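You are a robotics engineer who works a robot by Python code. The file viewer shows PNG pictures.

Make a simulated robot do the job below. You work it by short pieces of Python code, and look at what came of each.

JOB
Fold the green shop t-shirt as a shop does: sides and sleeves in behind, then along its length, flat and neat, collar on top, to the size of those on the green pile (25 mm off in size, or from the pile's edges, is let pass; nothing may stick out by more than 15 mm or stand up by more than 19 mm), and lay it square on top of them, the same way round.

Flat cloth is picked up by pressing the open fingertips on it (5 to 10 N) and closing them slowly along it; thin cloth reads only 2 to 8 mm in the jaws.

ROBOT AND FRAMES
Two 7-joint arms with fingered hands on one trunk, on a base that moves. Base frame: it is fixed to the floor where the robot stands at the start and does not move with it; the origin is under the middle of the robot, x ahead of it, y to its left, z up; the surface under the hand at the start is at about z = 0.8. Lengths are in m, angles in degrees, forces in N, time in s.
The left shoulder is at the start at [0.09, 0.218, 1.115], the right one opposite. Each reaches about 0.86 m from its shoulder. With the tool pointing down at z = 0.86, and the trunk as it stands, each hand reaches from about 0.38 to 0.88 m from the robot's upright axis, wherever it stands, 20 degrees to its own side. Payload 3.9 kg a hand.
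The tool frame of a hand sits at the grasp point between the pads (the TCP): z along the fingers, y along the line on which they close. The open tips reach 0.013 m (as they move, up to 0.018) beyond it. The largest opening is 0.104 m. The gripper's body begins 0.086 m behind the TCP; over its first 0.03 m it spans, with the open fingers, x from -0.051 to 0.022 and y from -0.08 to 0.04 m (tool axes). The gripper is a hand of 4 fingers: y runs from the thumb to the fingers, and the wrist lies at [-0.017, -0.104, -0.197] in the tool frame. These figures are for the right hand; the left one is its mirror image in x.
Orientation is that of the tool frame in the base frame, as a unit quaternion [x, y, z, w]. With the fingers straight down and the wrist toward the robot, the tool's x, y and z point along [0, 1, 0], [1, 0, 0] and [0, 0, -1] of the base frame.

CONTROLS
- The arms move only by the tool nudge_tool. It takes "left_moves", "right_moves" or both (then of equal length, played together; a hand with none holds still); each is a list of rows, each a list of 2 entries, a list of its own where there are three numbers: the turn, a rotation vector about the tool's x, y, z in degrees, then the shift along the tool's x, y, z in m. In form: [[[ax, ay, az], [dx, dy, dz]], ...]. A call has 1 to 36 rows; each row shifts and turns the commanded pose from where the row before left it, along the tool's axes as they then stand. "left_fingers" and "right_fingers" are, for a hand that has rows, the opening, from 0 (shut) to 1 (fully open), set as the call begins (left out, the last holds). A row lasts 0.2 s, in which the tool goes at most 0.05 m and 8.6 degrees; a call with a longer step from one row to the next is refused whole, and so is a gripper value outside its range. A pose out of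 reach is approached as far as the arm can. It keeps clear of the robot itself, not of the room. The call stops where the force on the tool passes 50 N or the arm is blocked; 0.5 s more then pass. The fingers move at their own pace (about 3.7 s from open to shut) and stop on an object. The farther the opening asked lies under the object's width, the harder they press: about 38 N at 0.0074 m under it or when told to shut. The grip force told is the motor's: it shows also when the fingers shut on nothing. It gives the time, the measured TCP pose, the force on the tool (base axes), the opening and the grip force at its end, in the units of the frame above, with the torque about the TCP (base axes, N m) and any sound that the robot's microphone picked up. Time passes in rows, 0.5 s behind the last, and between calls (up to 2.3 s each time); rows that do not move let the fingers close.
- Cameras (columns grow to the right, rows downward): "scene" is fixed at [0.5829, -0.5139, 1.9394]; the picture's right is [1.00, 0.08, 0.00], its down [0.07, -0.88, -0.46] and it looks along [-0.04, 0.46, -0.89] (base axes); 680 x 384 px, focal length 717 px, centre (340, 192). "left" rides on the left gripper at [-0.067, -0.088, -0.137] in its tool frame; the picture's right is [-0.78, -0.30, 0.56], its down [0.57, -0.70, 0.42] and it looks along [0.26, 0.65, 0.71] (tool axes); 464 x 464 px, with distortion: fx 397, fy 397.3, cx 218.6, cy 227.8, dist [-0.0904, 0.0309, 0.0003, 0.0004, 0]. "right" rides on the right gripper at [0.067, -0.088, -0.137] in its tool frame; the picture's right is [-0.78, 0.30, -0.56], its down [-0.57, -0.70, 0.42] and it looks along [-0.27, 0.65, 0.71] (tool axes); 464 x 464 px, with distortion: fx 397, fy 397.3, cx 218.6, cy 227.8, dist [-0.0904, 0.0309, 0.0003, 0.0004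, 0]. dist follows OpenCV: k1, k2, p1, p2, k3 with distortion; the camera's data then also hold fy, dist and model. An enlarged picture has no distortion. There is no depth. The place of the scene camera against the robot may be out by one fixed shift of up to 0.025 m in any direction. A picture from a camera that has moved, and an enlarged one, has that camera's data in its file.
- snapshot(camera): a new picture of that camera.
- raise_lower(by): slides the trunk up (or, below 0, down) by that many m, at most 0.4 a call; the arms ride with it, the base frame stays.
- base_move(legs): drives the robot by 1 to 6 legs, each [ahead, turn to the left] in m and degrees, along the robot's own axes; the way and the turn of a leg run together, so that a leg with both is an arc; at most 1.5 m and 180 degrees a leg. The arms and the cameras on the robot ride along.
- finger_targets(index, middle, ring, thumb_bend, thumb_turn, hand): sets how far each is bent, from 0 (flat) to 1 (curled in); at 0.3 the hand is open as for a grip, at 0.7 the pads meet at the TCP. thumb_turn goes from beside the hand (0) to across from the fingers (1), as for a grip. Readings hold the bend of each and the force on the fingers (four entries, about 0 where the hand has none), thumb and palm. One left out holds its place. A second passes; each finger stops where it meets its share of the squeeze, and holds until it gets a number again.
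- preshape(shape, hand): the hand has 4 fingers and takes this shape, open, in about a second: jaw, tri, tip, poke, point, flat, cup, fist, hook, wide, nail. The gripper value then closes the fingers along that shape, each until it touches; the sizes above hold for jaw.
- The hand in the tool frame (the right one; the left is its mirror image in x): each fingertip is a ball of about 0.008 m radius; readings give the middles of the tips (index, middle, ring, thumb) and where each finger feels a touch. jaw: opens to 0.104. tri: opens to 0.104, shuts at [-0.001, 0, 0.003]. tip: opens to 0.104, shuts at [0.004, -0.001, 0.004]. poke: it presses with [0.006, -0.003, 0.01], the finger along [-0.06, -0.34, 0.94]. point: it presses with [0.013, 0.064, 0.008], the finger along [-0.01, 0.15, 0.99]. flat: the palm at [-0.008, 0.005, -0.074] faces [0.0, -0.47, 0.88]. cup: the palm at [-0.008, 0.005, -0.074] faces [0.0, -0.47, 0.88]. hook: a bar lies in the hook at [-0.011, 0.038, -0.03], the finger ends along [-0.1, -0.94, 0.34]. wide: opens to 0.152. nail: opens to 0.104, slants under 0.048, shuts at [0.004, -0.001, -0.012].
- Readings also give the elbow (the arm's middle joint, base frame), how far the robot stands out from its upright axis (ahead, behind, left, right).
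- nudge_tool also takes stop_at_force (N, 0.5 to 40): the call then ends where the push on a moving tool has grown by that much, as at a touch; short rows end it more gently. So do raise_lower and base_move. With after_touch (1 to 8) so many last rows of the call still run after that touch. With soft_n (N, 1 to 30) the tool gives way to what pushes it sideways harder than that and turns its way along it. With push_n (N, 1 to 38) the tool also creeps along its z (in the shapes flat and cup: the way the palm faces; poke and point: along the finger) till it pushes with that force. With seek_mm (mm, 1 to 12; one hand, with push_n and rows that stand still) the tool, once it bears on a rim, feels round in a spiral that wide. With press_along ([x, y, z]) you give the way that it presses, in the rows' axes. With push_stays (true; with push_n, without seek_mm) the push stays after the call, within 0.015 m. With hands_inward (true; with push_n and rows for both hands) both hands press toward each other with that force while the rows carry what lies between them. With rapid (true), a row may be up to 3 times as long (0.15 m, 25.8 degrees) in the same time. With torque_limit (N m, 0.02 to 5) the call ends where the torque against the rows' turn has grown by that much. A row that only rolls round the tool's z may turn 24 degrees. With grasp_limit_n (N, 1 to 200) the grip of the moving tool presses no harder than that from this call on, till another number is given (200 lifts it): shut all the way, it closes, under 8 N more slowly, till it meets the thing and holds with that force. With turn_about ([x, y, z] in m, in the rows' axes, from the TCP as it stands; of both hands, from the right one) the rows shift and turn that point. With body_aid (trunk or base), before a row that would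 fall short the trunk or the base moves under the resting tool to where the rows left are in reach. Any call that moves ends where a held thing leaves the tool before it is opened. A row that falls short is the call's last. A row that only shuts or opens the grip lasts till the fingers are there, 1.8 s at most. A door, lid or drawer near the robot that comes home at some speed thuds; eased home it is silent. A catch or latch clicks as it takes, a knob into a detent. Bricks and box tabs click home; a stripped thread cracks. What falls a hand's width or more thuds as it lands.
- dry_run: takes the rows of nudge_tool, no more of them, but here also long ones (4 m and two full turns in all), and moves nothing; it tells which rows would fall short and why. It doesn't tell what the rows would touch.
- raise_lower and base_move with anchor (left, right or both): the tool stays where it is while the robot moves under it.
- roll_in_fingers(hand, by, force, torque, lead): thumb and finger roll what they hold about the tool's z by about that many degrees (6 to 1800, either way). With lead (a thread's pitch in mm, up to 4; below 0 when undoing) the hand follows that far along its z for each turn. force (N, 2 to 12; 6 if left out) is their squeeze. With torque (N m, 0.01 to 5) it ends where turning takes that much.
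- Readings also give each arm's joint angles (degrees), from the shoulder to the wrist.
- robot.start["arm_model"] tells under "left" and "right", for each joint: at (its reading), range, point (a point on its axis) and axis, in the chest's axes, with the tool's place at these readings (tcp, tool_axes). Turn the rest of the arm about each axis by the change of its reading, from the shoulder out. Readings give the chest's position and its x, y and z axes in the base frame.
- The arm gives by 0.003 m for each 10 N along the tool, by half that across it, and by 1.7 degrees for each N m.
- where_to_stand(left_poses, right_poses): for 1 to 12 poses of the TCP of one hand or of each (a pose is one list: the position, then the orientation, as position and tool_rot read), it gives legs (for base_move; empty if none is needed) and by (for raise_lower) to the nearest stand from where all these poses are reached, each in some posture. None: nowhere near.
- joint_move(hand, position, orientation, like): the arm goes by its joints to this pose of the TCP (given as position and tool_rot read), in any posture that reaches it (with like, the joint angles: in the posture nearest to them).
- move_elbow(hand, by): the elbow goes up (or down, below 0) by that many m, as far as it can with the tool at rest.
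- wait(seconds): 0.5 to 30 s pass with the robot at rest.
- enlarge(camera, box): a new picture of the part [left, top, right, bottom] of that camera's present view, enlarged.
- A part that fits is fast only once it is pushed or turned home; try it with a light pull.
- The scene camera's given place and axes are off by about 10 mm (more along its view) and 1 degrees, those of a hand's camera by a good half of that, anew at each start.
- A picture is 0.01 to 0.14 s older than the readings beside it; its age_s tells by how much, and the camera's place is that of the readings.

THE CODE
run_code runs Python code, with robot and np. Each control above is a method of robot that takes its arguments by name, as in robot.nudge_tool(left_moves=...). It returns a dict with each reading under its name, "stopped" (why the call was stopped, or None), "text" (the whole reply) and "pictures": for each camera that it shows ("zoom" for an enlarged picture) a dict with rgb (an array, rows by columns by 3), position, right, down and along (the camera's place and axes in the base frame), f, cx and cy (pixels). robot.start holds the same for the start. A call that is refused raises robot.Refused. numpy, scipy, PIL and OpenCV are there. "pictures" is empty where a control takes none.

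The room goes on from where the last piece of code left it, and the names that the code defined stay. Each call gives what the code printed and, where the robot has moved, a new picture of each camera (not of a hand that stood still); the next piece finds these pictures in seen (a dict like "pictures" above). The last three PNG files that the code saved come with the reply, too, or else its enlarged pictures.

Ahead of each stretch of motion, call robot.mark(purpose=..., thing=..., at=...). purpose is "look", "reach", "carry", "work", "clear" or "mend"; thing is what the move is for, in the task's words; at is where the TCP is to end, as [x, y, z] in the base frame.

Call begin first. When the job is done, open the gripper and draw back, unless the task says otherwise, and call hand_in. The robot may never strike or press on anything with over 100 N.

Request:
begin()

```text
The code runs in /workdir/runs/start0.
time: 0.0
left_position: [0.5514, 0.1179, 1.112]
left_tool_rot: [0.705, 0.709, -0.001, -0.001]
left_contact_force: [0.0, 0.0, 0.0]
left_torque: [0.0, 0.0, 0.0]
left_width: 0.1037
left_grip_force: 0.0
left_shape: jaw
left_bend: [0.3, 0.3, 0.3, 0.3, 0.98]
left_finger forces: [0.0, 0.0, 0.1, 0.1, 0.1, 0.0]
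left_fingertips: [[-0.0115, 0.0585, 0.0037], [0.0105, 0.0599, 0.0034], [0.0349, 0.06, 0.0002], [0.0003, -0.0593, 0.0011]]
left_joint angles: [78.8, 65.0, -44.4, 120.8, 72.5, -97.5, 68.3]
left_elbow: [0.3, 0.4151, 1.155]
right_position: [0.5223, -0.3486, 1.0813]
right_tool_rot: [0.71, 0.704, 0.0, 0.001]
right_contact_force: [0.0, 0.0, 0.0]
right_torque: [0.0, 0.0, 0.0]
right_width: 0.1037
right_grip_force: 0.1
right_shape: jaw
right_bend: [0.3, 0.3, 0.3, 0.3, 0.98]
right_finger forces: [0.1, 0.0, 0.0, 0.0, 0.0, 0.0]
right_fingertips: [[0.0113, 0.0584, 0.0031], [-0.011, 0.0609, 0.0039], [-0.0348, 0.0591, -0.0002], [-0.0001, -0.06, 0.001]]
right_joint angles: [45.8, 112.8, -27.0, 124.4, 95.8, -63.9, 39.9]
right_elbow: [0.093, -0.489, 1.2181]
trunk travel left (down, up): [-0.552, 0.388]
robot x, y, heading: [-0.0008, -0.0011, 0.1]
stands out: [0.63, 0.24, 0.49, 0.57]
chest position: [-0.0, -0.0002, 1.0989]
chest axes: [[1.0, 0.0, -0.0002], [0.0, 1.0, 0.0001], [0.0002, -0.0001, 1.0]]
at 0 s; pictures: scene, right, left
```

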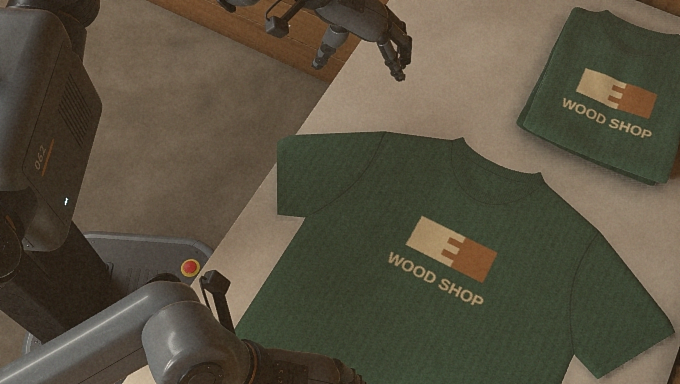

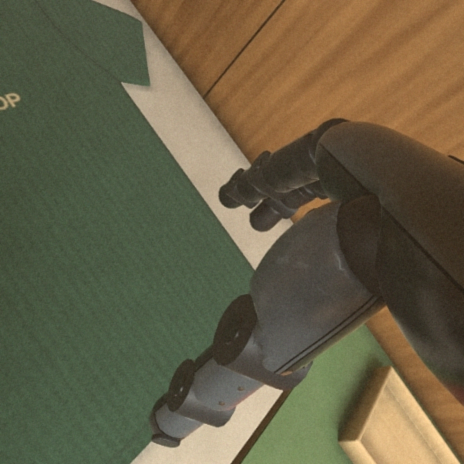

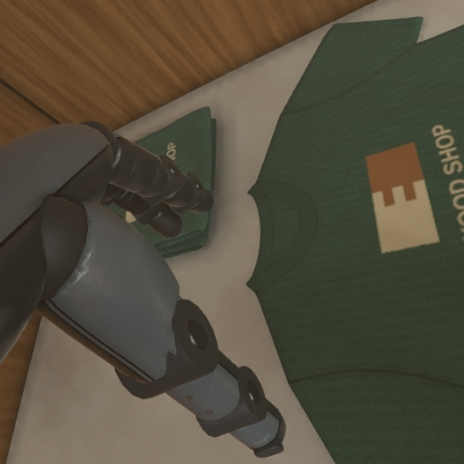

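```python
import numpy as np, cv2
from PIL import Image
s=robot.start
print(s.keys())
for k,p in s['pictures'].items():
    print(k,{a:(b if a!='rgb' else b.shape) for a,b in p.items()})
print(s['arm_model'])
print(s['text'])
im=s['pictures']['scene']['rgb']
Image.fromarray(im).resize((1700,960),Image.LANCZOS).save('scene0.png')
```

```text
dict_keys(['stopped', 'text', 'time', 'left_position', 'left_tool_rot', 'left_contact_force', 'left_torque', 'left_width', 'left_grip_force', 'left_shape', 'left_bend', 'left_finger forces', 'left_fingertips', 'left_joint angles', 'left_elbow', 'right_position', 'right_tool_rot', 'right_contact_force', 'right_torque', 'right_width', 'right_grip_force', 'right_shape', 'right_bend', 'right_finger forces', 'right_fingertips', 'right_joint angles', 'right_elbow', 'trunk travel left (down, up)', 'robot x, y, heading', 'stands out', 'chest position', 'chest axes', 'pictures', 'arm_model'])
scene {'position': array([ 0.5829, -0.5139,  1.9394]), 'right': array([0.9971, 0.0764, 0.    ]), 'down': array([ 0.0677, -0.8833, -0.4638]), 'along': array([-0.0354,  0.4625, -0.8859]), 'f': 716.6, 'cx': 340.0, 'cy': 192.0, 'age_s': 0.039, 'rgb': (384, 680, 3)}
right {'position': array([ 0.4345, -0.2799,  1.2175]), 'right': array([ 0.288 , -0.7779,  0.5586]), 'down': array([-0.7054, -0.5668, -0.4256]), 'along': array([ 0.6477, -0.2715, -0.7119]), 'f': 397.0, 'cx': 218.6, 'cy': 227.8, 'fy': 397.3, 'dist': array([-0.0904,  0.0309,  0.0003,  0.0004,  0.    ]), 'model': 'radial', 'age_s': 0.04, 'rgb': (464, 464, 3)}
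left {'position': array([0.4644, 0.0504, 1.2482]), 'right': array([-0.2929, -0.7779, -0.5559]), 'down': array([-0.7044,  0.5687, -0.4247]), 'along': array([ 0.6466,  0.2672, -0.7146]), 'f': 397.0, 'cx': 218.6, 'cy': 227.8, 'fy': 397.3, 'dist': array([-0.0904,  0.0309,  0.0003,  0.0004,  0.    ]), 'model': 'radial', 'age_s': 0.05, 'rgb': (464, 464, 3)}
{'left': {'at': [78.79, 64.98, -44.44, 120.76, 72.54, -97.48, 68.34], 'range': [[-66.0, 170.0], [-23.0, 147.0], [-147.0, 147.0], [2.0, 144.0], [-164.0, 164.0], [-115.0, 115.0], [-172.0, 172.0]], 'point': [[0.0698, 0.1536, 0.0001], [0.09, 0.2182, 0.0159], [0.1471, 0.283, 0.0241], [0.2998, 0.4154, 0.056], [0.3505, 0.3246, 0.1005], [0.4469, 0.1343, 0.2101], [0.48, 0.1345, 0.1661]], 'axis': [[0.0001, -0.9554, -0.2955], [0.1942, -0.2898, 0.9372], [-0.659, -0.7463, -0.0942], [0.3828, -0.2249, -0.896], [-0.2194, 0.92, -0.3246], [-0.7412, -0.3736, -0.5578], [-0.6005, -0.0025, 0.7996]], 'slides': [False, False, False, False, False, False, False], 'tcp': [0.5512, 0.1179, 0.0134], 'tool_axes': [[-0.0054, 1.0, -0.0009], [1.0, 0.0054, -0.0016], [-0.0016, -0.0009, -1.0]]}, 'right': {'at': [45.83, 112.8, -27.04, 124.4, 95.8, -63.85, 39.95], 'range': [[-66.0, 170.0], [-23.0, 147.0], [-147.0, 147.0], [2.0, 144.0], [-164.0, 164.0], [-115.0, 115.0], [-172.0, 172.0]], 'point': [[0.0698, -0.1535, 0.0001], [0.0845, -0.2211, 0.006], [0.0784, -0.3019, 0.0372], [0.0924, -0.4887, 0.1195], [0.1959, -0.4485, 0.1407], [0.417, -0.3639, 0.1792], [0.4502, -0.3642, 0.1353]], 'axis': [[-0.0001, -0.9553, 0.2956], [-0.6967, -0.212, -0.6853], [-0.0702, -0.9306, 0.3593], [-0.3191, 0.3622, 0.8758], [0.8195, 0.5696, 0.063], [0.5058, -0.7706, 0.3877], [0.603, -0.0056, -0.7977]], 'slides': [False, False, False, False, False, False, False], 'tcp': [0.5219, -0.3481,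 -0.0172], 'tool_axes': [[0.0084, 1.0, -0.0006], [1.0, -0.0084, 0.0015], [0.0015, -0.0007, -1.0]]}}
time: 0.0
left_position: [0.5514, 0.1179, 1.112]
left_tool_rot: [0.705, 0.709, -0.001, -0.001]
left_contact_force: [0.0, 0.0, 0.0]
left_torque: [0.0, 0.0, 0.0]
left_width: 0.1037
left_grip_force: 0.0
left_shape: jaw
left_bend: [0.3, 0.3, 0.3, 0.3, 0.98]
left_finger forces: [0.0, 0.0, 0.1, 0.1, 0.1, 0.0]
left_fingertips: [[-0.0115, 0.0585, 0.0037], [0.0105, 0.0599, 0.0034], [0.0349, 0.06, 0.0002], [0.0003, -0.0593, 0.0011]]
left_joint angles: [78.8, 65.0, -44.4, 120.8, 72.5, -97.5, 68.3]
left_elbow: [0.3, 0.4151, 1.155]
right_position: [0.5223, -0.3486, 1.0813]
right_tool_rot: [0.71, 0.704, 0.0, 0.001]
right_contact_force: [0.0, 0.0, 0.0]
right_torque: [0.0, 0.0, 0.0]
right_width: 0.1037
right_grip_force: 0.1
right_shape: jaw
right_bend: [0.3, 0.3, 0.3, 0.3, 0.98]
right_finger forces: [0.1, 0.0, 0.0, 0.0, 0.0, 0.0]
right_fingertips: [[0.0113, 0.0584, 0.0031], [-0.011, 0.0609, 0.0039], [-0.0348, 0.0591, -0.0002], [-0.0001, -0.06, 0.001]]
right_joint angles: [45.8, 112.8, -27.0, 124.4, 95.8, -63.9, 39.9]
right_elbow: [0.093, -0.489, 1.2181]
trunk travel left (down, up): [-0.552, 0.388]
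robot x, y, heading: [-0.0008, -0.0011, 0.1]
stands out: [0.63, 0.24, 0.49, 0.57]
chest position: [-0.0, -0.0002, 1.0989]
chest axes: [[1.0, 0.0, -0.0002], [0.0, 1.0, 0.0001], [0.0002, -0.0001, 1.0]]
at 0 s; pictures: scene0.png
```

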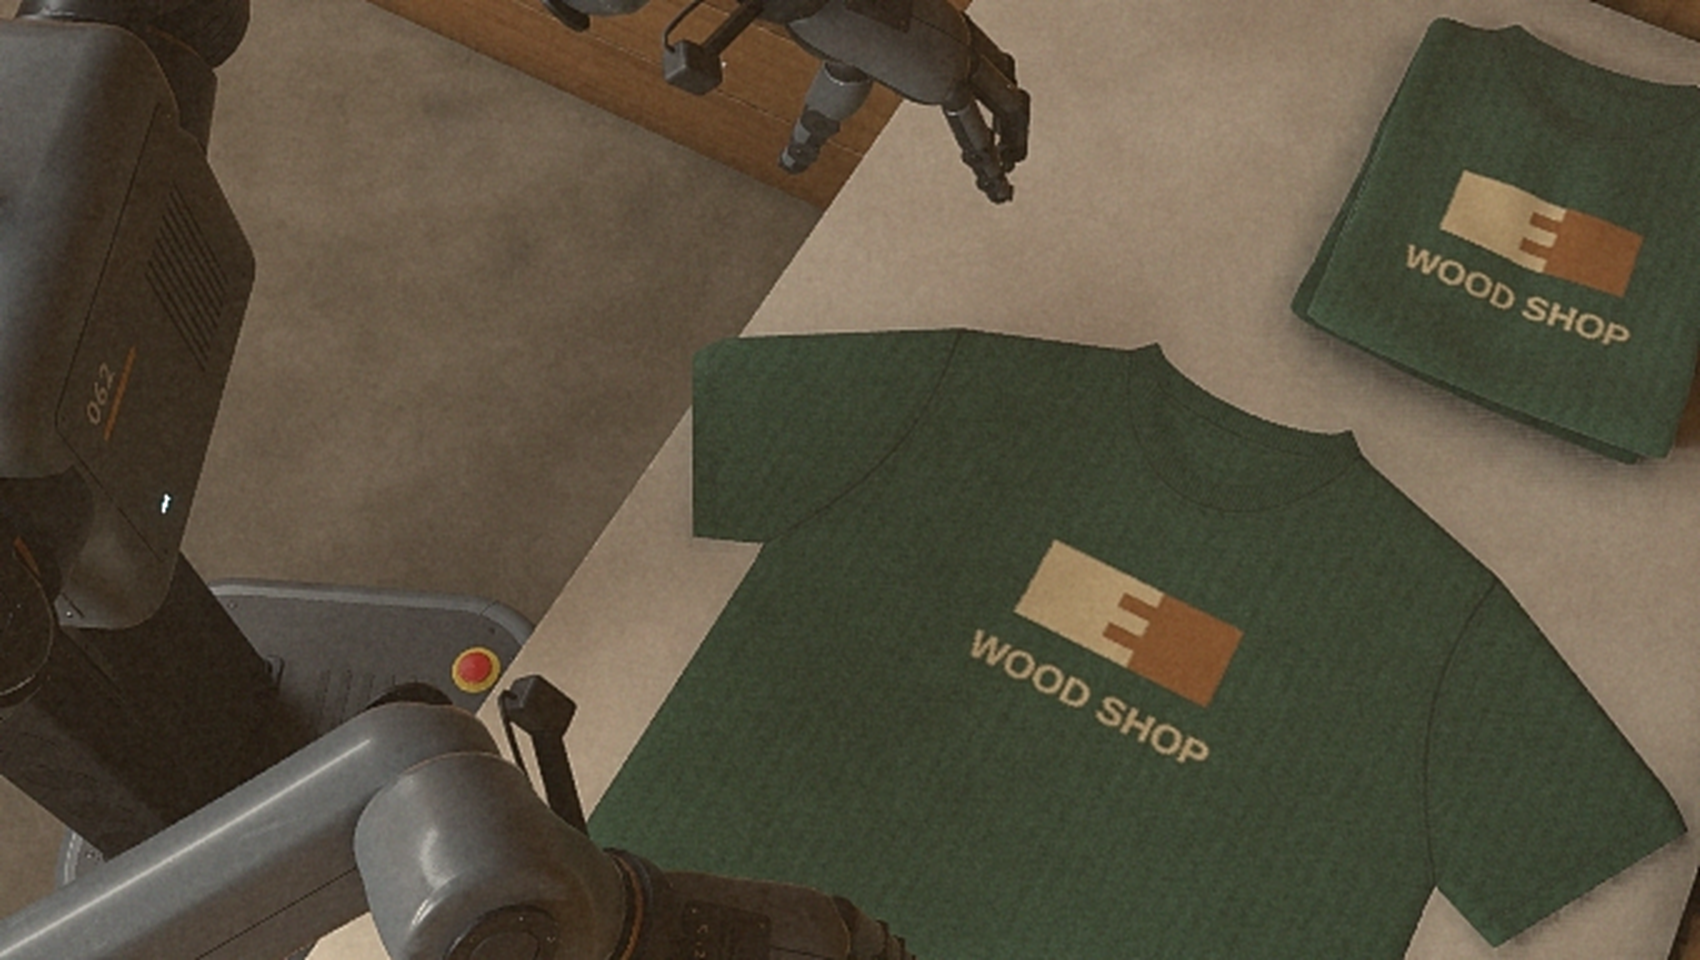

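```python
from scipy.spatial.transform import Rotation as Rot
def proj(p,P):
    P=np.asarray(P,float); d=P-p['position']
    x=d@p['right'];y=d@p['down'];z=d@p['along']
    z=np.where(z<1e-3,np.nan,z)
    a=x/z;b=y/z
    if 'dist' in p and p.get('dist') is not None:
        k1,k2,p1,p2,k3=p['dist'];r2=a*a+b*b
        rad=1+k1*r2+k2*r2**2+k3*r2**3
        a,b=a*rad+2*p1*a*b+p2*(r2+2*a*a), b*rad+p1*(r2+2*b*b)+2*p2*a*b
        a=np.where(r2>1.5,np.nan,a)
    return np.stack([p['cx']+p['f']*a,p['cy']+p.get('fy',p['f'])*b],-1)
def ray(p,uv):
    uv=np.asarray(uv,float).reshape(-1,2)
    if 'dist' in p and p.get('dist') is not None:
        K=np.array([[p['f'],0,p['cx']],[0,p.get('fy',p['f']),p['cy']],[0,0,1]])
        n=cv2.undistortPoints(uv.reshape(-1,1,2),K,np.array(p['dist'])).reshape(-1,2)
    else: n=(uv-[p['cx'],p['cy']])/p['f']
    return n[:,:1]*p['right']+n[:,1:]*p['down']+p['along']
def back(p,uv,z=0.8):
    d=ray(p,uv);t=(z-p['position'][2])/d[:,2]
    return p['position']+d*t[:,None]
def ortho(p,z=0.8,xr=(0.1,1.3),yr=(-0.9,0.7),res=0.0016,grid=True):
    xs=np.arange(xr[1],xr[0],-res);ys=np.arange(yr[1],yr[0],-res)
    X,Y=np.meshgrid(xs,ys,indexing='ij')
    uv=proj(p,np.stack([X,Y,np.full_like(X,z)],-1)).astype(np.float32)
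    uv=np.nan_to_num(uv,nan=-1e4)
    o=cv2.remap(p['rgb'],uv[...,0],uv[...,1],cv2.INTER_CUBIC)
    o=np.clip(o.astype(float)*1.4,0,255).astype(np.uint8)
    if grid:
        for x in np.arange(np.ceil(xr[0]*10)/10,xr[1],0.1):
            r=int((xr[1]-x)/res);cv2.line(o,(0,r),(o.shape[1],r),(255,255,0),1);cv2.putText(o,'%.1f'%x,(2,r-2),0,0.4,(255,255,255))
        for y in np.arange(np.ceil(yr[0]*10)/10,yr[1],0.1):
            c=int((yr[1]-y)/res);cv2.line(o,(c,0),(c,o.shape[0]),(255,255,0),1);cv2.putText(o,'%.1f'%y,(c+2,12),0,0.4,(255,255,255))
    return o
P0=s['pictures']
for k in P0: Image.fromarray(ortho(P0[k])).save('o_%s.png'%k)
```

```text
at 0 s; pictures: o_scene.png, o_right.png, o_left.png
```

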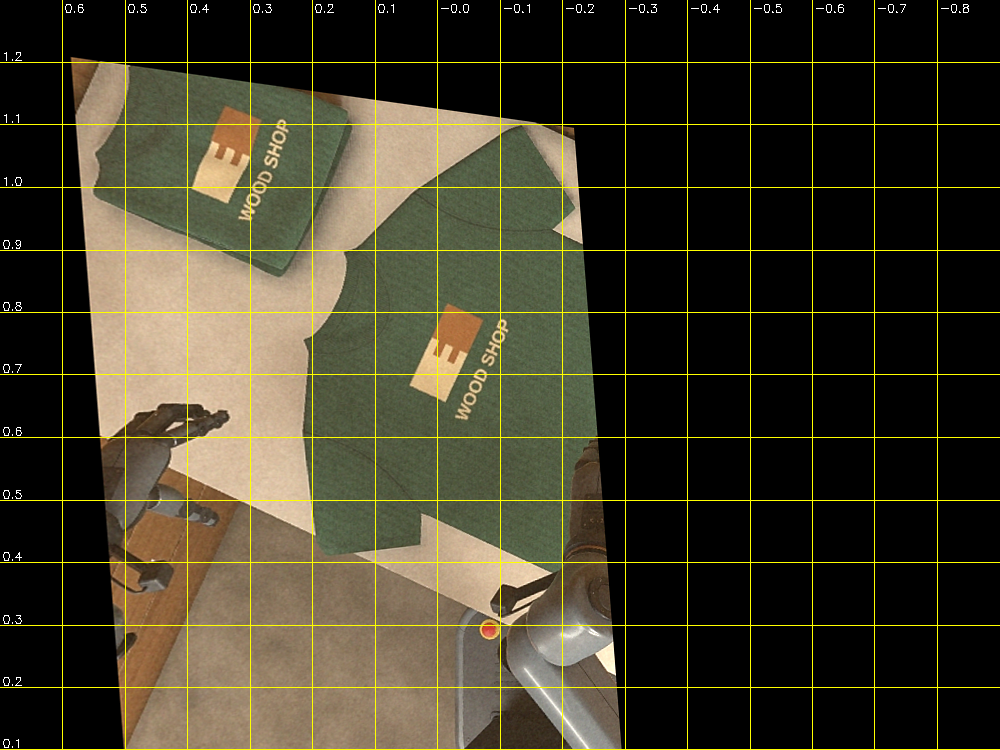

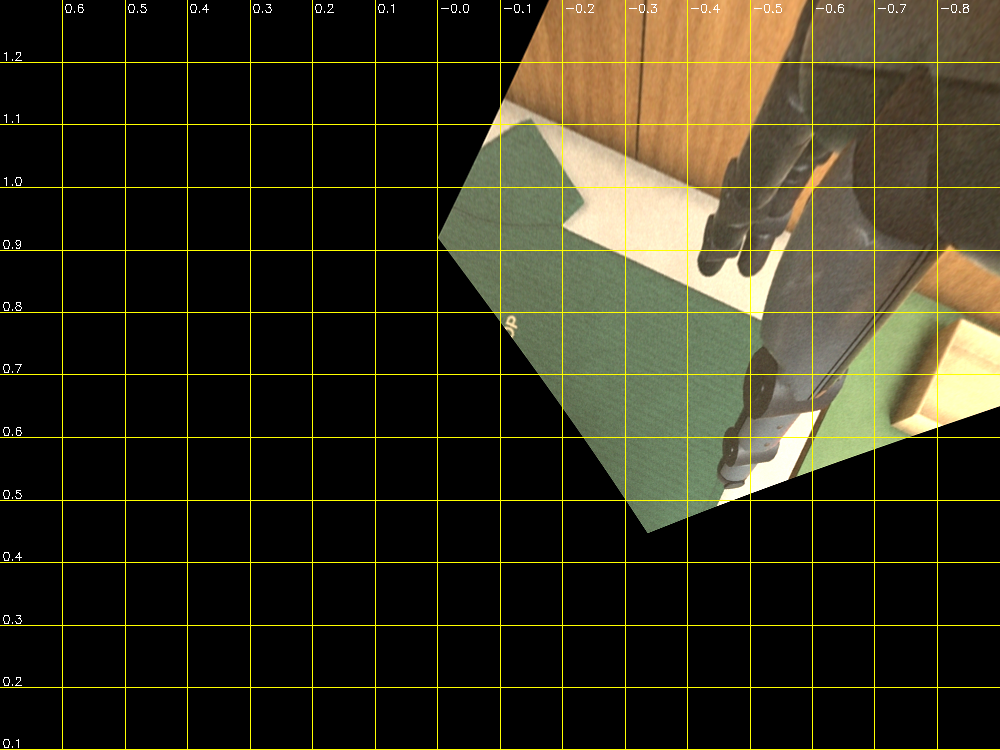

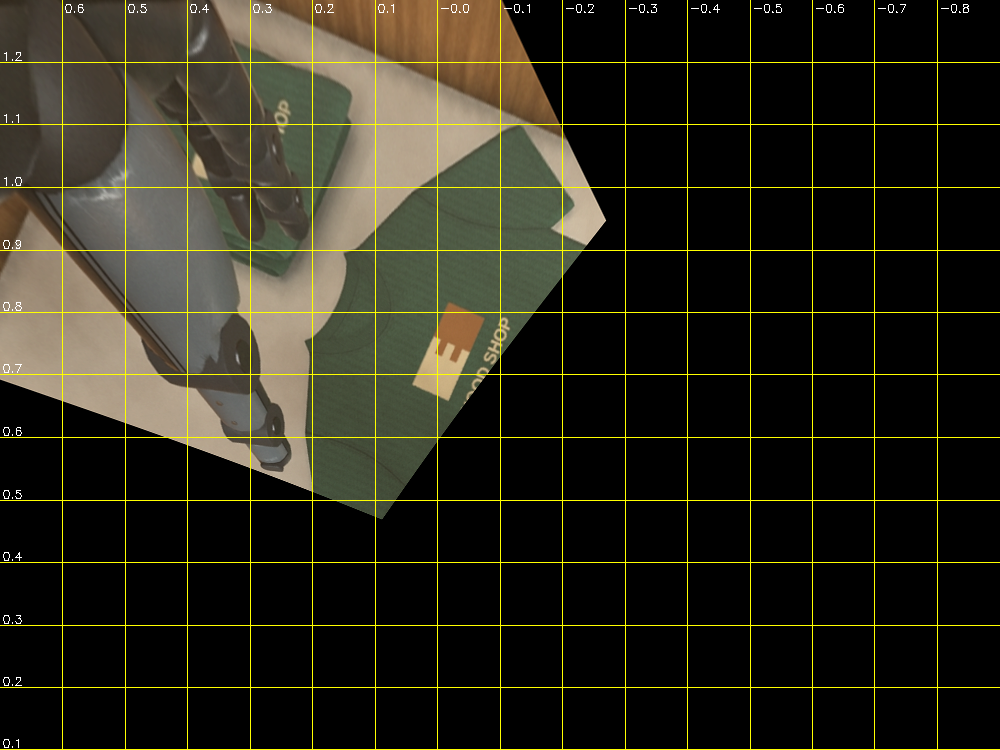

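```python
Z={}
def zoom(cam,box,name,gain=1.5):
    r=robot.enlarge(camera=cam,box=box);p=r['pictures']['zoom'];Z[name]=p
    Image.fromarray(np.clip(p['rgb']*gain,0,255).astype(np.uint8)).save(name+'.png')
    print(name,p['rgb'].shape,p['f'],p['cx'],p['cy'])
    return p
zoom('scene',[490,0,680,200],'z_pile')
zoom('scene',[420,110,580,240],'z_collar')
zoom('left',[100,90,260,280],'z_pileL')
```

```text
z_pile (384, 680, 3) 1375.8 27.2 368.6
z_collar (384, 680, 3) 2116.6 -132.6 242.2
z_pileL (464, 464, 3) 954.4 326.9 337.3
at 0 s; pictures: z_pile.png, z_collar.png, z_pileL.png
```

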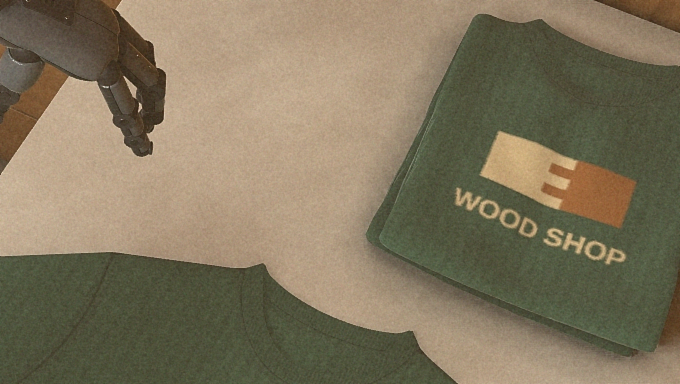

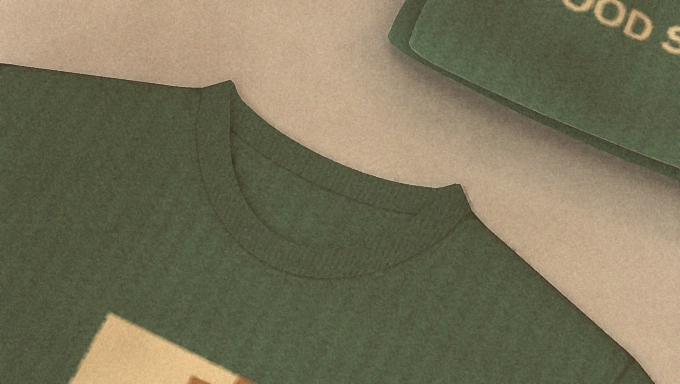

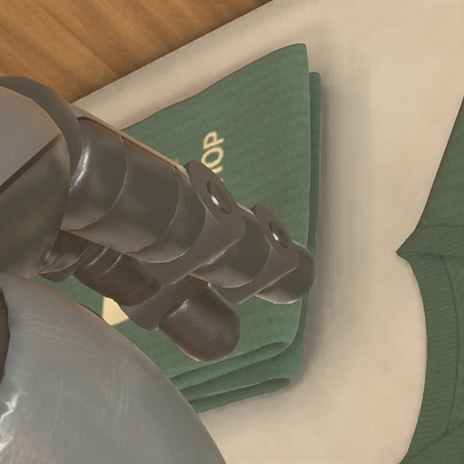

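```python
sc=P0['scene']
def S(px,z=0.8): return back(sc,(np.array(px,float)+0.5)/2.5-0.5,z)
pts={'collarN':(1158,343),'collarF':(1352,430),'shN':(960,328),'shF':(1497,580),'slN_top':(693,352),'slN_bot':(693,537),'pitN':(762,543),'slF_top':(1687,828),'slF_bot':(1494,947),'pitF':(1436,886),'sideN':(588,826),'sideF':(1404,958),
'logo1':(1053,540),'logo2':(1243,632),'logo3':(1208,708),'logo4':(1014,611),'edge1':(968,5),'edge2':(745,333),'edge3':(690,410),'edge4':(478,712),'left1':(1590,0),'left2':(1699,43),'back1':(1699,850),'back2':(1664,958)}
W={k:S(v)[0] for k,v in pts.items()}
d=W['edge1']-W['edge4'];print('edge',np.degrees(np.arctan2(d[1],d[0]))-90)
d=W['pitF']-W['pitN'];print('pits',np.degrees(np.arctan2(d[1],d[0])))
d=W['collarF']-W['collarN'];print('collar',np.degrees(np.arctan2(d[1],d[0])))
d=W['shF']-W['shN'];print('sh',np.degrees(np.arctan2(d[1],d[0])))
d=W['pitN']-W['sideN'];print('side',np.degrees(np.arctan2(d[1],d[0]))-90)
TH=np.radians(-24.5)
U=np.array([np.cos(TH),np.sin(TH),0]);V=np.array([-np.sin(TH),np.cos(TH),0]);ZZ=np.array([0,0,1.])
def T(P): P=np.asarray(P);return np.stack([P@U,P@V,P[...,2]],-1)
def B(q): q=np.asarray(q,float);return q[...,0:1]*U+q[...,1:2]*V+q[...,2:3]*ZZ
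for k,w in W.items(): print(k,T(w).round(3))
pp={'l1':(1464,169),'l2':(1643,235),'l3':(1623,298),'l4':(1440,231),'cNL':(1436,16),'colN':(1520,25),'cNR':(1306,316),'cFR':(1668,458),'bNR':(1291,310),'bFR':(1640,464)}
for z in (0.82,0.84,0.86):
    print(z,{k:T(S(v,z)[0]).round(3)[:2].tolist() for k,v in pp.items()})
```

```text
edge -24.82472509254788
pits -24.73275065578044
collar -24.451227803874804
sh -25.009034971859055
side -23.616274763390507
collarN [0.6   0.509 0.8  ]
collarF [0.755 0.509 0.8  ]
shN [0.465 0.45  0.8  ]
shF [0.888 0.446 0.8  ]
slN_top [0.3   0.335 0.8  ]
slN_bot [0.38  0.203 0.8  ]
pitN [0.425 0.223 0.8  ]
slF_top [1.056 0.336 0.8  ]
slF_bot [0.972 0.202 0.8  ]
pitF [0.926 0.221 0.8  ]
sideN [ 0.428 -0.009  0.8  ]
sideF [0.925 0.168 0.8  ]
logo1 [0.603 0.324 0.8  ]
logo2 [0.748 0.324 0.8  ]
logo3 [0.749 0.261 0.8  ]
logo4 [0.603 0.262 0.8  ]
edge1 [0.325 0.736 0.8  ]
edge2 [0.326 0.368 0.8  ]
edge3 [0.324 0.291 0.8  ]
edge4 [0.321 0.022 0.8  ]
left1 [0.777 0.992 0.8  ]
left2 [0.87 0.99 0.8 ]
back1 [1.067 0.326 0.8  ]
back2 [1.068 0.247 0.8  ]
0.82 {'l1': [0.745, 0.756], 'l2': [0.886, 0.763], 'l3': [0.89, 0.7], 'l4': [0.749, 0.692], 'cNL': [0.672, 0.893], 'colN': [0.735, 0.917], 'cNR': [0.689, 0.571], 'cFR': [0.96, 0.584], 'bNR': [0.678, 0.57], 'bFR': [0.944, 0.569]}
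0.84 {'l1': [0.745, 0.739], 'l2': [0.883, 0.745], 'l3': [0.887, 0.683], 'l4': [0.749, 0.675], 'cNL': [0.673, 0.873], 'colN': [0.735, 0.896], 'cNR': [0.69, 0.557], 'cFR': [0.956, 0.569], 'bNR': [0.679, 0.556], 'bFR': [0.94, 0.555]}
0.86 {'l1': [0.745, 0.721], 'l2': [0.881, 0.727], 'l3': [0.885, 0.667], 'l4': [0.749, 0.659], 'cNL': [0.674, 0.853], 'colN': [0.735, 0.876], 'cNR': [0.691, 0.542], 'cFR': [0.952, 0.555], 'bNR': [0.68, 0.542], 'bFR': [0.937, 0.541]}
at 0 s; pictures: none, as the robot has not moved
```

```python
import os
print(os.cpu_count())
zoom('right',[140,260,464,464],'z_rightend',1.2)
zoom('scene',[0,180,300,384],'z_base',2.0)
zoom('scene',[220,110,380,240],'z_sleeve',1.6)
for z in (0,0.1): print('wall',T(S((370,0),z)[0]).round(3),T(S((815,207),z)[0]).round(3))
for z in (0.15,0.2,0.25,0.3): print('base',z,S((225,580),z)[0].round(3),S((490,600),z)[0].round(3),S((535,635),z)[0].round(3),S((475,668),z)[0].round(3),S((60,850),z)[0].round(3))
try:
    import numba; print('numba',numba.__version__)
except Exception as e: print(e)
import shutil; print(shutil.which('gcc'),shutil.which('g++'),shutil.which('cc'))
```

```text
2
z_rightend (464, 464, 3) 541.6 110.7 106.7
z_base (384, 680, 3) 1348.8 640.0 22.6
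z_sleeve (384, 680, 3) 2116.6 458.2 242.2
wall [-0.718  1.009  0.   ] [ 0.013  1.    -0.   ]
wall [-0.643  0.945  0.1  ] [0.051 0.937 0.1  ]
base 0.15 [-0.163  0.246  0.15 ] [0.131 0.244 0.15 ] [0.186 0.207 0.15 ] [0.128 0.164 0.15 ] [-0.259 -0.064  0.15 ]
base 0.2 [-0.142  0.224  0.2  ] [0.143 0.223 0.2  ] [0.197 0.187 0.2  ] [0.141 0.145 0.2  ] [-0.235 -0.077  0.2  ]
base 0.25 [-0.121  0.203  0.25 ] [0.156 0.202 0.25 ] [0.208 0.167 0.25 ] [0.154 0.126 0.25 ] [-0.212 -0.089  0.25 ]
base 0.3 [-0.1    0.182  0.3  ] [0.169 0.181 0.3  ] [0.219 0.147 0.3  ] [0.166 0.107 0.3  ] [-0.188 -0.102  0.3  ]
No module named 'numba'
None None None
at 0 s; pictures: z_rightend.png, z_base.png, z_sleeve.png
```

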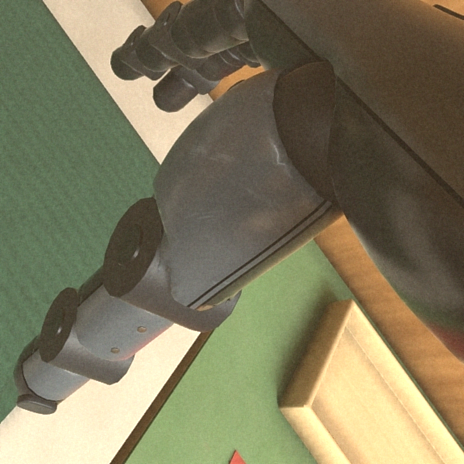

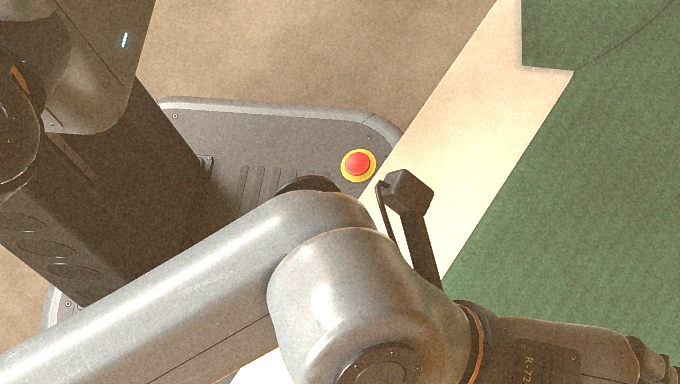

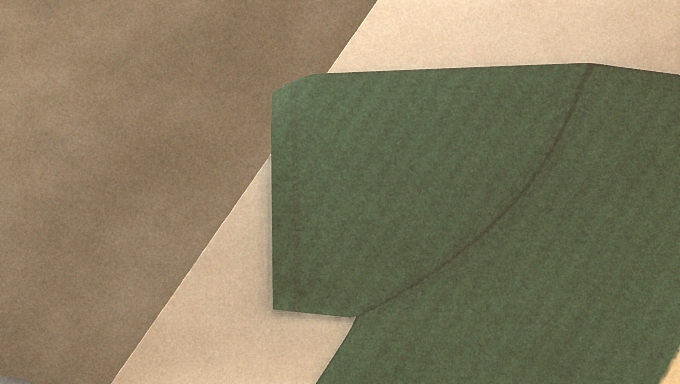

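```python
from scipy.optimize import least_squares
AM=s['arm_model']
def rotm(a,th):
    K=np.array([[0,-a[2],a[1]],[a[2],0,-a[0]],[-a[1],a[0],0]]);return np.eye(3)+np.sin(th)*K+(1-np.cos(th))*K@K
MOD={}
for h in AM:
    m=AM[h];ax=np.array(m['axis']);ax/=np.linalg.norm(ax,axis=1)[:,None]
    MOD[h]=dict(at=np.array(m['at']),ax=ax,pt=np.array(m['point']),tcp=np.array(m['tcp']),R=np.array(m['tool_axes']).T,rng=np.array(m['range']))
def fk(h,q):
    m=MOD[h];R=np.eye(3);t=np.zeros(3);pts=[];axs=[]
    for i in range(7):
        pts.append(R@m['pt'][i]+t);axs.append(R@m['ax'][i])
        Ri=rotm(m['ax'][i],np.radians(q[i]-m['at'][i]));ti=m['pt'][i]-Ri@m['pt'][i]
        t=R@ti+t;R=R@Ri
    return R@m['tcp']+t,R@m['R'],np.array(pts),np.array(axs)
def ik(h,p,R,q0=None,it=80):
    m=MOD[h];q=np.array(m['at'] if q0 is None else q0,float)
    lo,hi=m['rng'][:,0]+3,m['rng'][:,1]-3
    for k in range(it):
        pp,RR,pts,axs=fk(h,q)
        e=np.r_[p-pp,0.25*Rot.from_matrix(R@RR.T).as_rotvec()]
        if np.linalg.norm(e)<3e-4:break
        J=np.vstack([np.cross(axs,pp-pts).T,0.25*axs.T])
        for _ in range(3):
            dq=np.degrees(J.T@np.linalg.solve(J@J.T+4e-4*np.eye(6),e))
            bl=((q<=lo)&(dq<0))|((q>=hi)&(dq>0))
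            if not bl.any():break
            J[:,bl]=0
        dq*=min(1,15/max(1e-9,np.abs(dq).max()))
        q=np.clip(q+dq,lo,hi)
    return q,np.linalg.norm(e),pts
def Rz(d): return Rot.from_euler('z',d,degrees=True).as_matrix()
R0=np.array([[0,1,0],[1,0,0],[0,0,-1.]])
def toolT(yaw=0,pitch=0,roll=0):
    # orientation in the table frame; pitch>0: fingers point toward tool +y ; roll>0: fingers point toward tool +x
    return Rz(yaw)@R0@Rot.from_euler('x',-pitch,degrees=True).as_matrix()@Rot.from_euler('y',roll,degrees=True).as_matrix()
def ikT(h,stand,pT,RT,q0=None):
    ur,vr,phi,cz=stand;Rc=Rz(phi);c=np.array([ur,vr,cz])
    q,e,pts=ik(h,Rc.T@(np.array(pT)-c),Rc.T@RT,q0)
    return q,e,pts@Rc.T+c
print(toolT(0,20)[:,2])
for h in MOD:
    p,R,pts,_=fk(h,MOD[h]['at']);print(h,np.linalg.norm(pts[3]-pts[1]),np.linalg.norm(pts[5]-pts[3]),R.T@(pts[5]-p))
for stand in [(0.03,0.6,25,1.1),(0.06,0.62,10,1.1),(0.15,0.6,25,1.1),(0.15,0.55,40,1.1)]:
    print(stand)
    for (v,z,dz) in [(0.92,1.19,0.25),(0.75,1.02,0.1),(0.59,0.86,-0.05)]:
        st=stand[:3]+(stand[3]+dz,)
        out=[]
        for h,u,Rs in [('right',0.91,[(90,0,0),(90,25,0),(90,45,0),(60,25,0),(45,30,0)]),('left',0.73,[(90,0,0),(60,20,0),(-90,-28,0),(-60,0,0)])]:
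            out.append([round(ikT(h,st,(u,v,z),toolT(*r))[1],3) for r in Rs])
        print(v,z,out)
```

```text
[ 0.34202014  0.         -0.93969262]
left 0.29070928777732574 0.3527072865706066 [ 0.01678619 -0.10452616 -0.19654788]
right 0.2907824272544681 0.35285165438183796 [-0.016799   -0.10447268 -0.19654629]
(0.03, 0.6, 25, 1.1)
0.92 1.19 [[np.float64(0.143), np.float64(0.121), np.float64(0.115), np.float64(0.064), np.float64(0.031)], [np.float64(0.038), np.float64(0.0), np.float64(0.07), np.float64(0.042)]]
0.75 1.02 [[np.float64(0.085), np.float64(0.078), np.float64(0.078), np.float64(0.007), np.float64(0.0)], [np.float64(0.059), np.float64(0.007), np.float64(0.067), np.float64(0.024)]]
0.59 0.86 [[np.float64(0.063), np.float64(0.065), np.float64(0.076), np.float64(0.0), np.float64(0.0)], [np.float64(0.101), np.float64(0.071), np.float64(0.108), np.float64(0.038)]]
(0.06, 0.62, 10, 1.1)
0.92 1.19 [[np.float64(0.155), np.float64(0.136), np.float64(0.129), np.float64(0.093), np.float64(0.056)], [np.float64(0.0), np.float64(0.0), np.float64(0.0), np.float64(0.0)]]
0.75 1.02 [[np.float64(0.103), np.float64(0.089), np.float64(0.093), np.float64(0.028), np.float64(0.0)], [np.float64(0.0), np.float64(0.0), np.float64(0.0), np.float64(0.0)]]
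0.59 0.86 [[np.float64(0.079), np.float64(0.077), np.float64(0.089), np.float64(0.007), np.float64(0.0)], [np.float64(0.058), np.float64(0.01), np.float64(0.034), np.float64(0.0)]]
(0.15, 0.6, 25, 1.1)
0.92 1.19 [[np.float64(0.052), np.float64(0.027), np.float64(0.022), np.float64(0.0), np.float64(0.0)], [np.float64(0.0), np.float64(0.0), np.float64(0.0), np.float64(0.0)]]
0.75 1.02 [[np.float64(0.0), np.float64(0.0), np.float64(0.0), np.float64(0.0), np.float64(0.0)], [np.float64(0.0), np.float64(0.0), np.float64(0.0), np.float64(0.0)]]
0.59 0.86 [[np.float64(0.0), np.float64(0.0), np.float64(0.0), np.float64(0.0), np.float64(0.0)], [np.float64(0.026), np.float64(0.005), np.float64(0.008), np.float64(0.0)]]
(0.15, 0.55, 40, 1.1)
0.92 1.19 [[np.float64(0.031), np.float64(0.001), np.float64(0.0), np.float64(0.0), np.float64(0.0)], [np.float64(0.0), np.float64(0.0), np.float64(0.033), np.float64(0.013)]]
0.75 1.02 [[np.float64(0.0), np.float64(0.0), np.float64(0.0), np.float64(0.0), np.float64(0.0)], [np.float64(0.003), np.float64(0.0), np.float64(0.02), np.float64(0.0)]]
0.59 0.86 [[np.float64(0.0), np.float64(0.0), np.float64(0.0), np.float64(0.0), np.float64(0.0)], [np.float64(0.057), np.float64(0.035), np.float64(0.04), np.float64(0.0)]]
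at 0 s; pictures: none, as the robot has not moved
```

```python
RTB=np.stack([U,V,ZZ],1)   # table->base
LAST=dict(s)
def stand(r=None):
    r=r or LAST;x,y,h=r['robot x, y, heading'];p=T(np.array([x,y,0.]));return p[0],p[1],h+24.5,r['chest position'][2]
def upd(r):
    for k,v in r.items():
        if k not in('pictures',): LAST[k]=v
    return r
def pose(h): return T(np.array(LAST[h+'_position'])), RTB.T@Rot.from_quat(LAST[h+'_tool_rot']).as_matrix()
def rep(r=None):
    print('t',LAST['time'],'stopped',LAST['stopped'],'stand',np.round(stand(),3))
    for h in('left','right'):
        p,R=pose(h)
        print(h,p.round(4),'z',R[:,2].round(2),'y',R[:,1].round(2),'F',T(np.array(LAST[h+'_contact_force'],float)).round(1),'w',LAST[h+'_width'],'g',LAST[h+'_grip_force'],'elb',T(np.array(LAST[h+'_elbow'])).round(2),'q',np.round(LAST[h+'_joint angles']).astype(int).tolist())
PIC={}
def snap(name,cams=('scene','left','right')):
    PIC[name]={c:robot.snapshot(camera=c)['pictures'][c] for c in cams};return PIC[name]
def save(name,im,gain=1.0,sc=1):
    im=np.clip(np.asarray(im,float)*gain,0,255).astype(np.uint8)
    if sc!=1: im=cv2.resize(im,None,fx=sc,fy=sc,interpolation=cv2.INTER_CUBIC)
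    Image.fromarray(im).save(name+'.png')
robot.mark(purpose='reach',thing='green shop t-shirt',at=B([0.46,0.39,1.11]).tolist())
r=upd(robot.base_move(legs=[[-0.03,79]]));rep();print(r['text'])
snap('turn1')
```

```text
t 4.0 stopped None stand [-9.000e-03 -2.500e-02  1.052e+02  1.099e+00]
left [-0.267   0.4779  1.112 ] z [ 0. -0. -1.] y [-0.26  0.96 -0.  ] F [0.  0.1 0. ] w 0.1037 g 0.0 elb [-0.49  0.16  1.16] q [79, 65, -44, 121, 72, -98, 68]
right [0.1915 0.5688 1.0813] z [ 0.  0. -1.] y [-0.25  0.97  0.  ] F [0.1 0.  0.2] w 0.1037 g 0.1 elb [0.44 0.19 1.22] q [46, 113, -27, 124, 96, -64, 40]
time: 4.0
left_position: [-0.0448, 0.5456, 1.112]
left_tool_rot: [0.081, 0.997, -0.001, 0.0]
left_contact_force: [0.1, 0.1, 0.0]
left_torque: [-0.02, 0.01, -0.01]
left_width: 0.1037
left_grip_force: 0.0
left_shape: jaw
left_bend: [0.3, 0.3, 0.3, 0.3, 0.98]
left_finger forces: [0.0, 0.0, 0.0, 0.0, 0.0, 0.1]
left_fingertips: [[-0.0115, 0.0585, 0.0037], [0.0105, 0.0599, 0.0034], [0.0349, 0.06, 0.0002], [0.0003, -0.0593, 0.0011]]
left_joint angles: [78.8, 65.0, -44.4, 120.7, 72.5, -97.5, 68.3]
left_elbow: [-0.3798, 0.3469, 1.1551]
right_position: [0.4101, 0.4382, 1.0813]
right_tool_rot: [0.088, 0.996, 0.0, 0.0]
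right_contact_force: [0.1, 0.0, 0.2]
right_torque: [-0.01, 0.01, 0.01]
right_width: 0.1037
right_grip_force: 0.1
right_shape: jaw
right_bend: [0.3, 0.3, 0.3, 0.3, 0.98]
right_finger forces: [0.0, 0.0, 0.0, 0.0, 0.1, 0.0]
right_fingertips: [[0.0113, 0.0584, 0.0031], [-0.011, 0.0609, 0.0039], [-0.035, 0.0607, 0.0007], [-0.0001, -0.06, 0.001]]
right_joint angles: [45.8, 112.8, -27.0, 124.4, 95.8, -63.9, 39.9]
right_elbow: [0.476, -0.009, 1.218]
trunk travel left (down, up): [-0.552, 0.388]
robot x, y, heading: [-0.019, -0.0189, 80.7]
stands out: [0.63, 0.24, 0.49, 0.57]
chest position: [-0.0208, -0.0181, 1.0989]
chest axes: [[0.1675, 0.9859, -0.0002], [-0.9859, 0.1675, 0.0004], [0.0004, 0.0001, 1.0]]
at 4 s; pictures: scene, right, left
```

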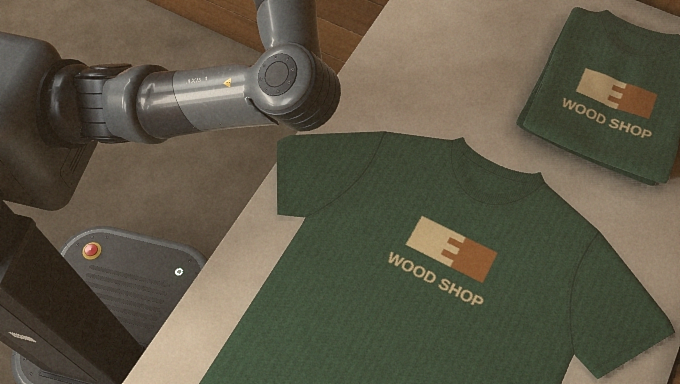

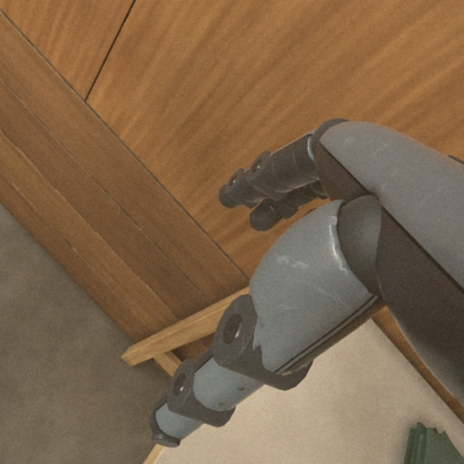

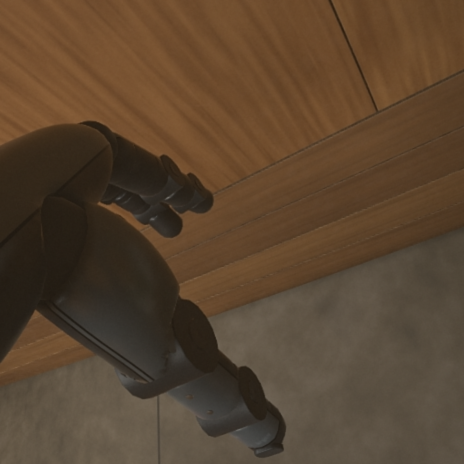

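```python
p=PIC['turn1']['right']
zoom('right',[60,280,260,464],'z_leg',1.4)
print('leg foot',T(back(p,[(123,357),(132,366)],0)).round(3))
print('wall foot',T(back(p,[(0,205),(133,340)],0)).round(3))
pl=PIC['turn1']['left']
print('wall foot L',T(back(pl,[(463,226),(220,312),(0,387)],0)).round(3))
print('table edge',T(back(p,[(150,463),(163,446),(372,320),(463,425)],0.8)).round(3))
def orthoT(p,z=0.8,ur=(0.25,1.15),vr=(-0.35,1.05),res=0.00125,grid=0.1,gain=1.5):
    us=np.arange(ur[1],ur[0],-res);vs=np.arange(vr[1],vr[0],-res)
    X,Y=np.meshgrid(us,vs,indexing='ij')
    uv=proj(p,B(np.stack([X,Y,np.full_like(X,z)],-1))).astype(np.float32)
    uv=np.nan_to_num(uv,nan=-1e4)
    o=cv2.remap(p['rgb'],uv[...,0],uv[...,1],cv2.INTER_CUBIC)
    o=np.clip(o.astype(float)*gain,0,255).astype(np.uint8)
    if grid:
        g=o.copy()
        for x in np.arange(np.ceil(ur[0]/grid)*grid,ur[1],grid):
            r=int(round((ur[1]-x)/res));cv2.line(g,(0,r),(o.shape[1],r),(255,255,0),1);cv2.putText(o,'%.2f'%x,(2,r-2),0,0.4,(255,255,255));cv2.putText(g,'%.2f'%x,(2,r-2),0,0.4,(255,255,255))
        for y in np.arange(np.ceil(vr[0]/grid)*grid,vr[1],grid):
            c=int(round((vr[1]-y)/res));cv2.line(g,(c,0),(c,o.shape[0]),(255,255,0),1);cv2.putText(o,'%.2f'%y,(c+2,12),0,0.4,(255,255,255));cv2.putText(g,'%.2f'%y,(c+2,12),0,0.4,(255,255,255))
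        o=(0.65*o+0.35*g).astype(np.uint8)
    return o
save('o1',orthoT(PIC['turn1']['scene']))
save('o2',orthoT(p,0.0,(-0.2,0.9),(0.2,1.2),0.0016))
```

```text
z_leg (464, 464, 3) 885.1 368.8 -100.6
leg foot [[0.359 0.959 0.   ]
 [0.4   0.959 0.   ]]
wall foot [[-0.252  1.019  0.   ]
 [ 0.348  1.023  0.   ]]
wall foot L [[-0.057  1.003  0.   ]
 [-0.95   0.997  0.   ]
 [-2.462  0.974  0.   ]]
table edge [[0.312 0.576 0.8  ]
 [0.314 0.597 0.8  ]
 [0.524 0.998 0.8  ]
 [0.813 0.993 0.8  ]]
at 4 s; pictures: z_leg.png, o1.png, o2.png
```

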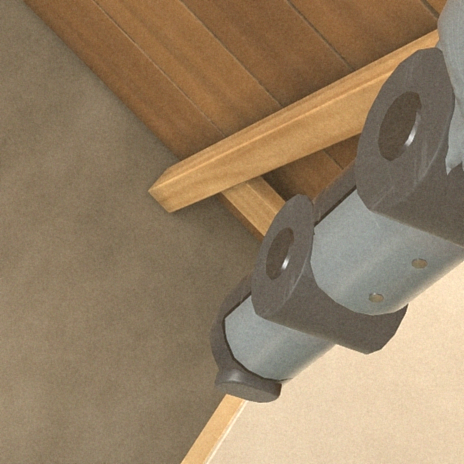

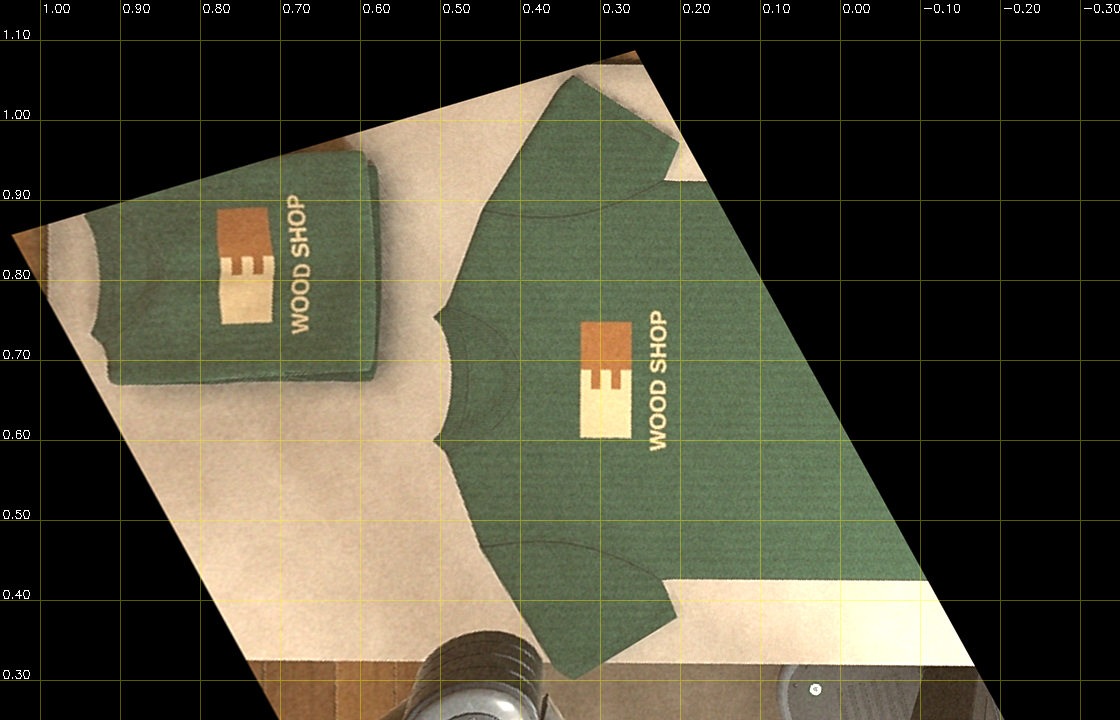

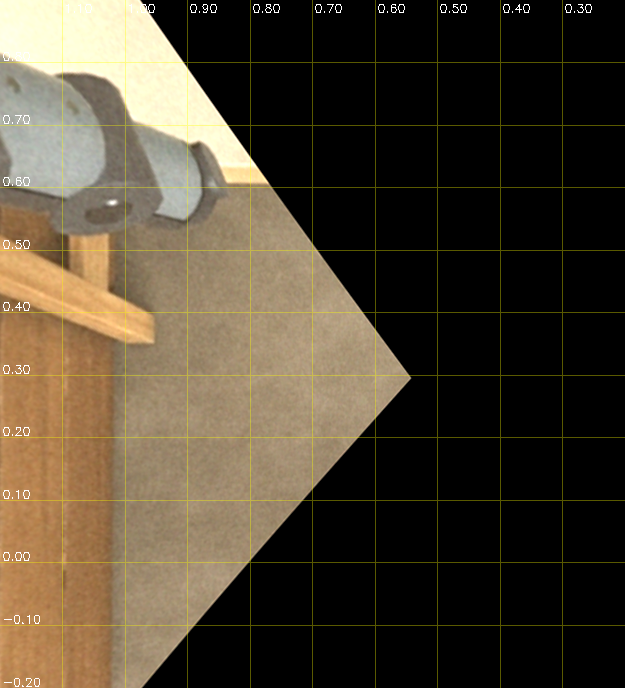

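```python
r=upd(robot.base_move(legs=[[0.315,0],[0,-103.5]]));rep()
snap('A')
save('o1',orthoT(PIC['A']['left']))
save('o2',orthoT(PIC['A']['right']))
```

```text
t 10.5 stopped None stand [-0.092  0.282  2.8    1.099]
left [0.4521 0.4282 1.1118] z [-0.  0. -1.] y [ 1.    0.05 -0.  ] F [-0.   0.1  0. ] w 0.1037 g 0.2 elb [0.19 0.71 1.16] q [79, 65, -44, 121, 72, -98, 68]
right [ 0.4448 -0.0389  1.0811] z [ 0.  0. -1.] y [1.   0.04 0.  ] F [-0.   0.1 -0.1] w 0.1037 g 0.1 elb [ 0.02 -0.2   1.22] q [46, 113, -27, 124, 96, -64, 40]
at 10 s; pictures: scene, right, left, o1.png, o2.png
```

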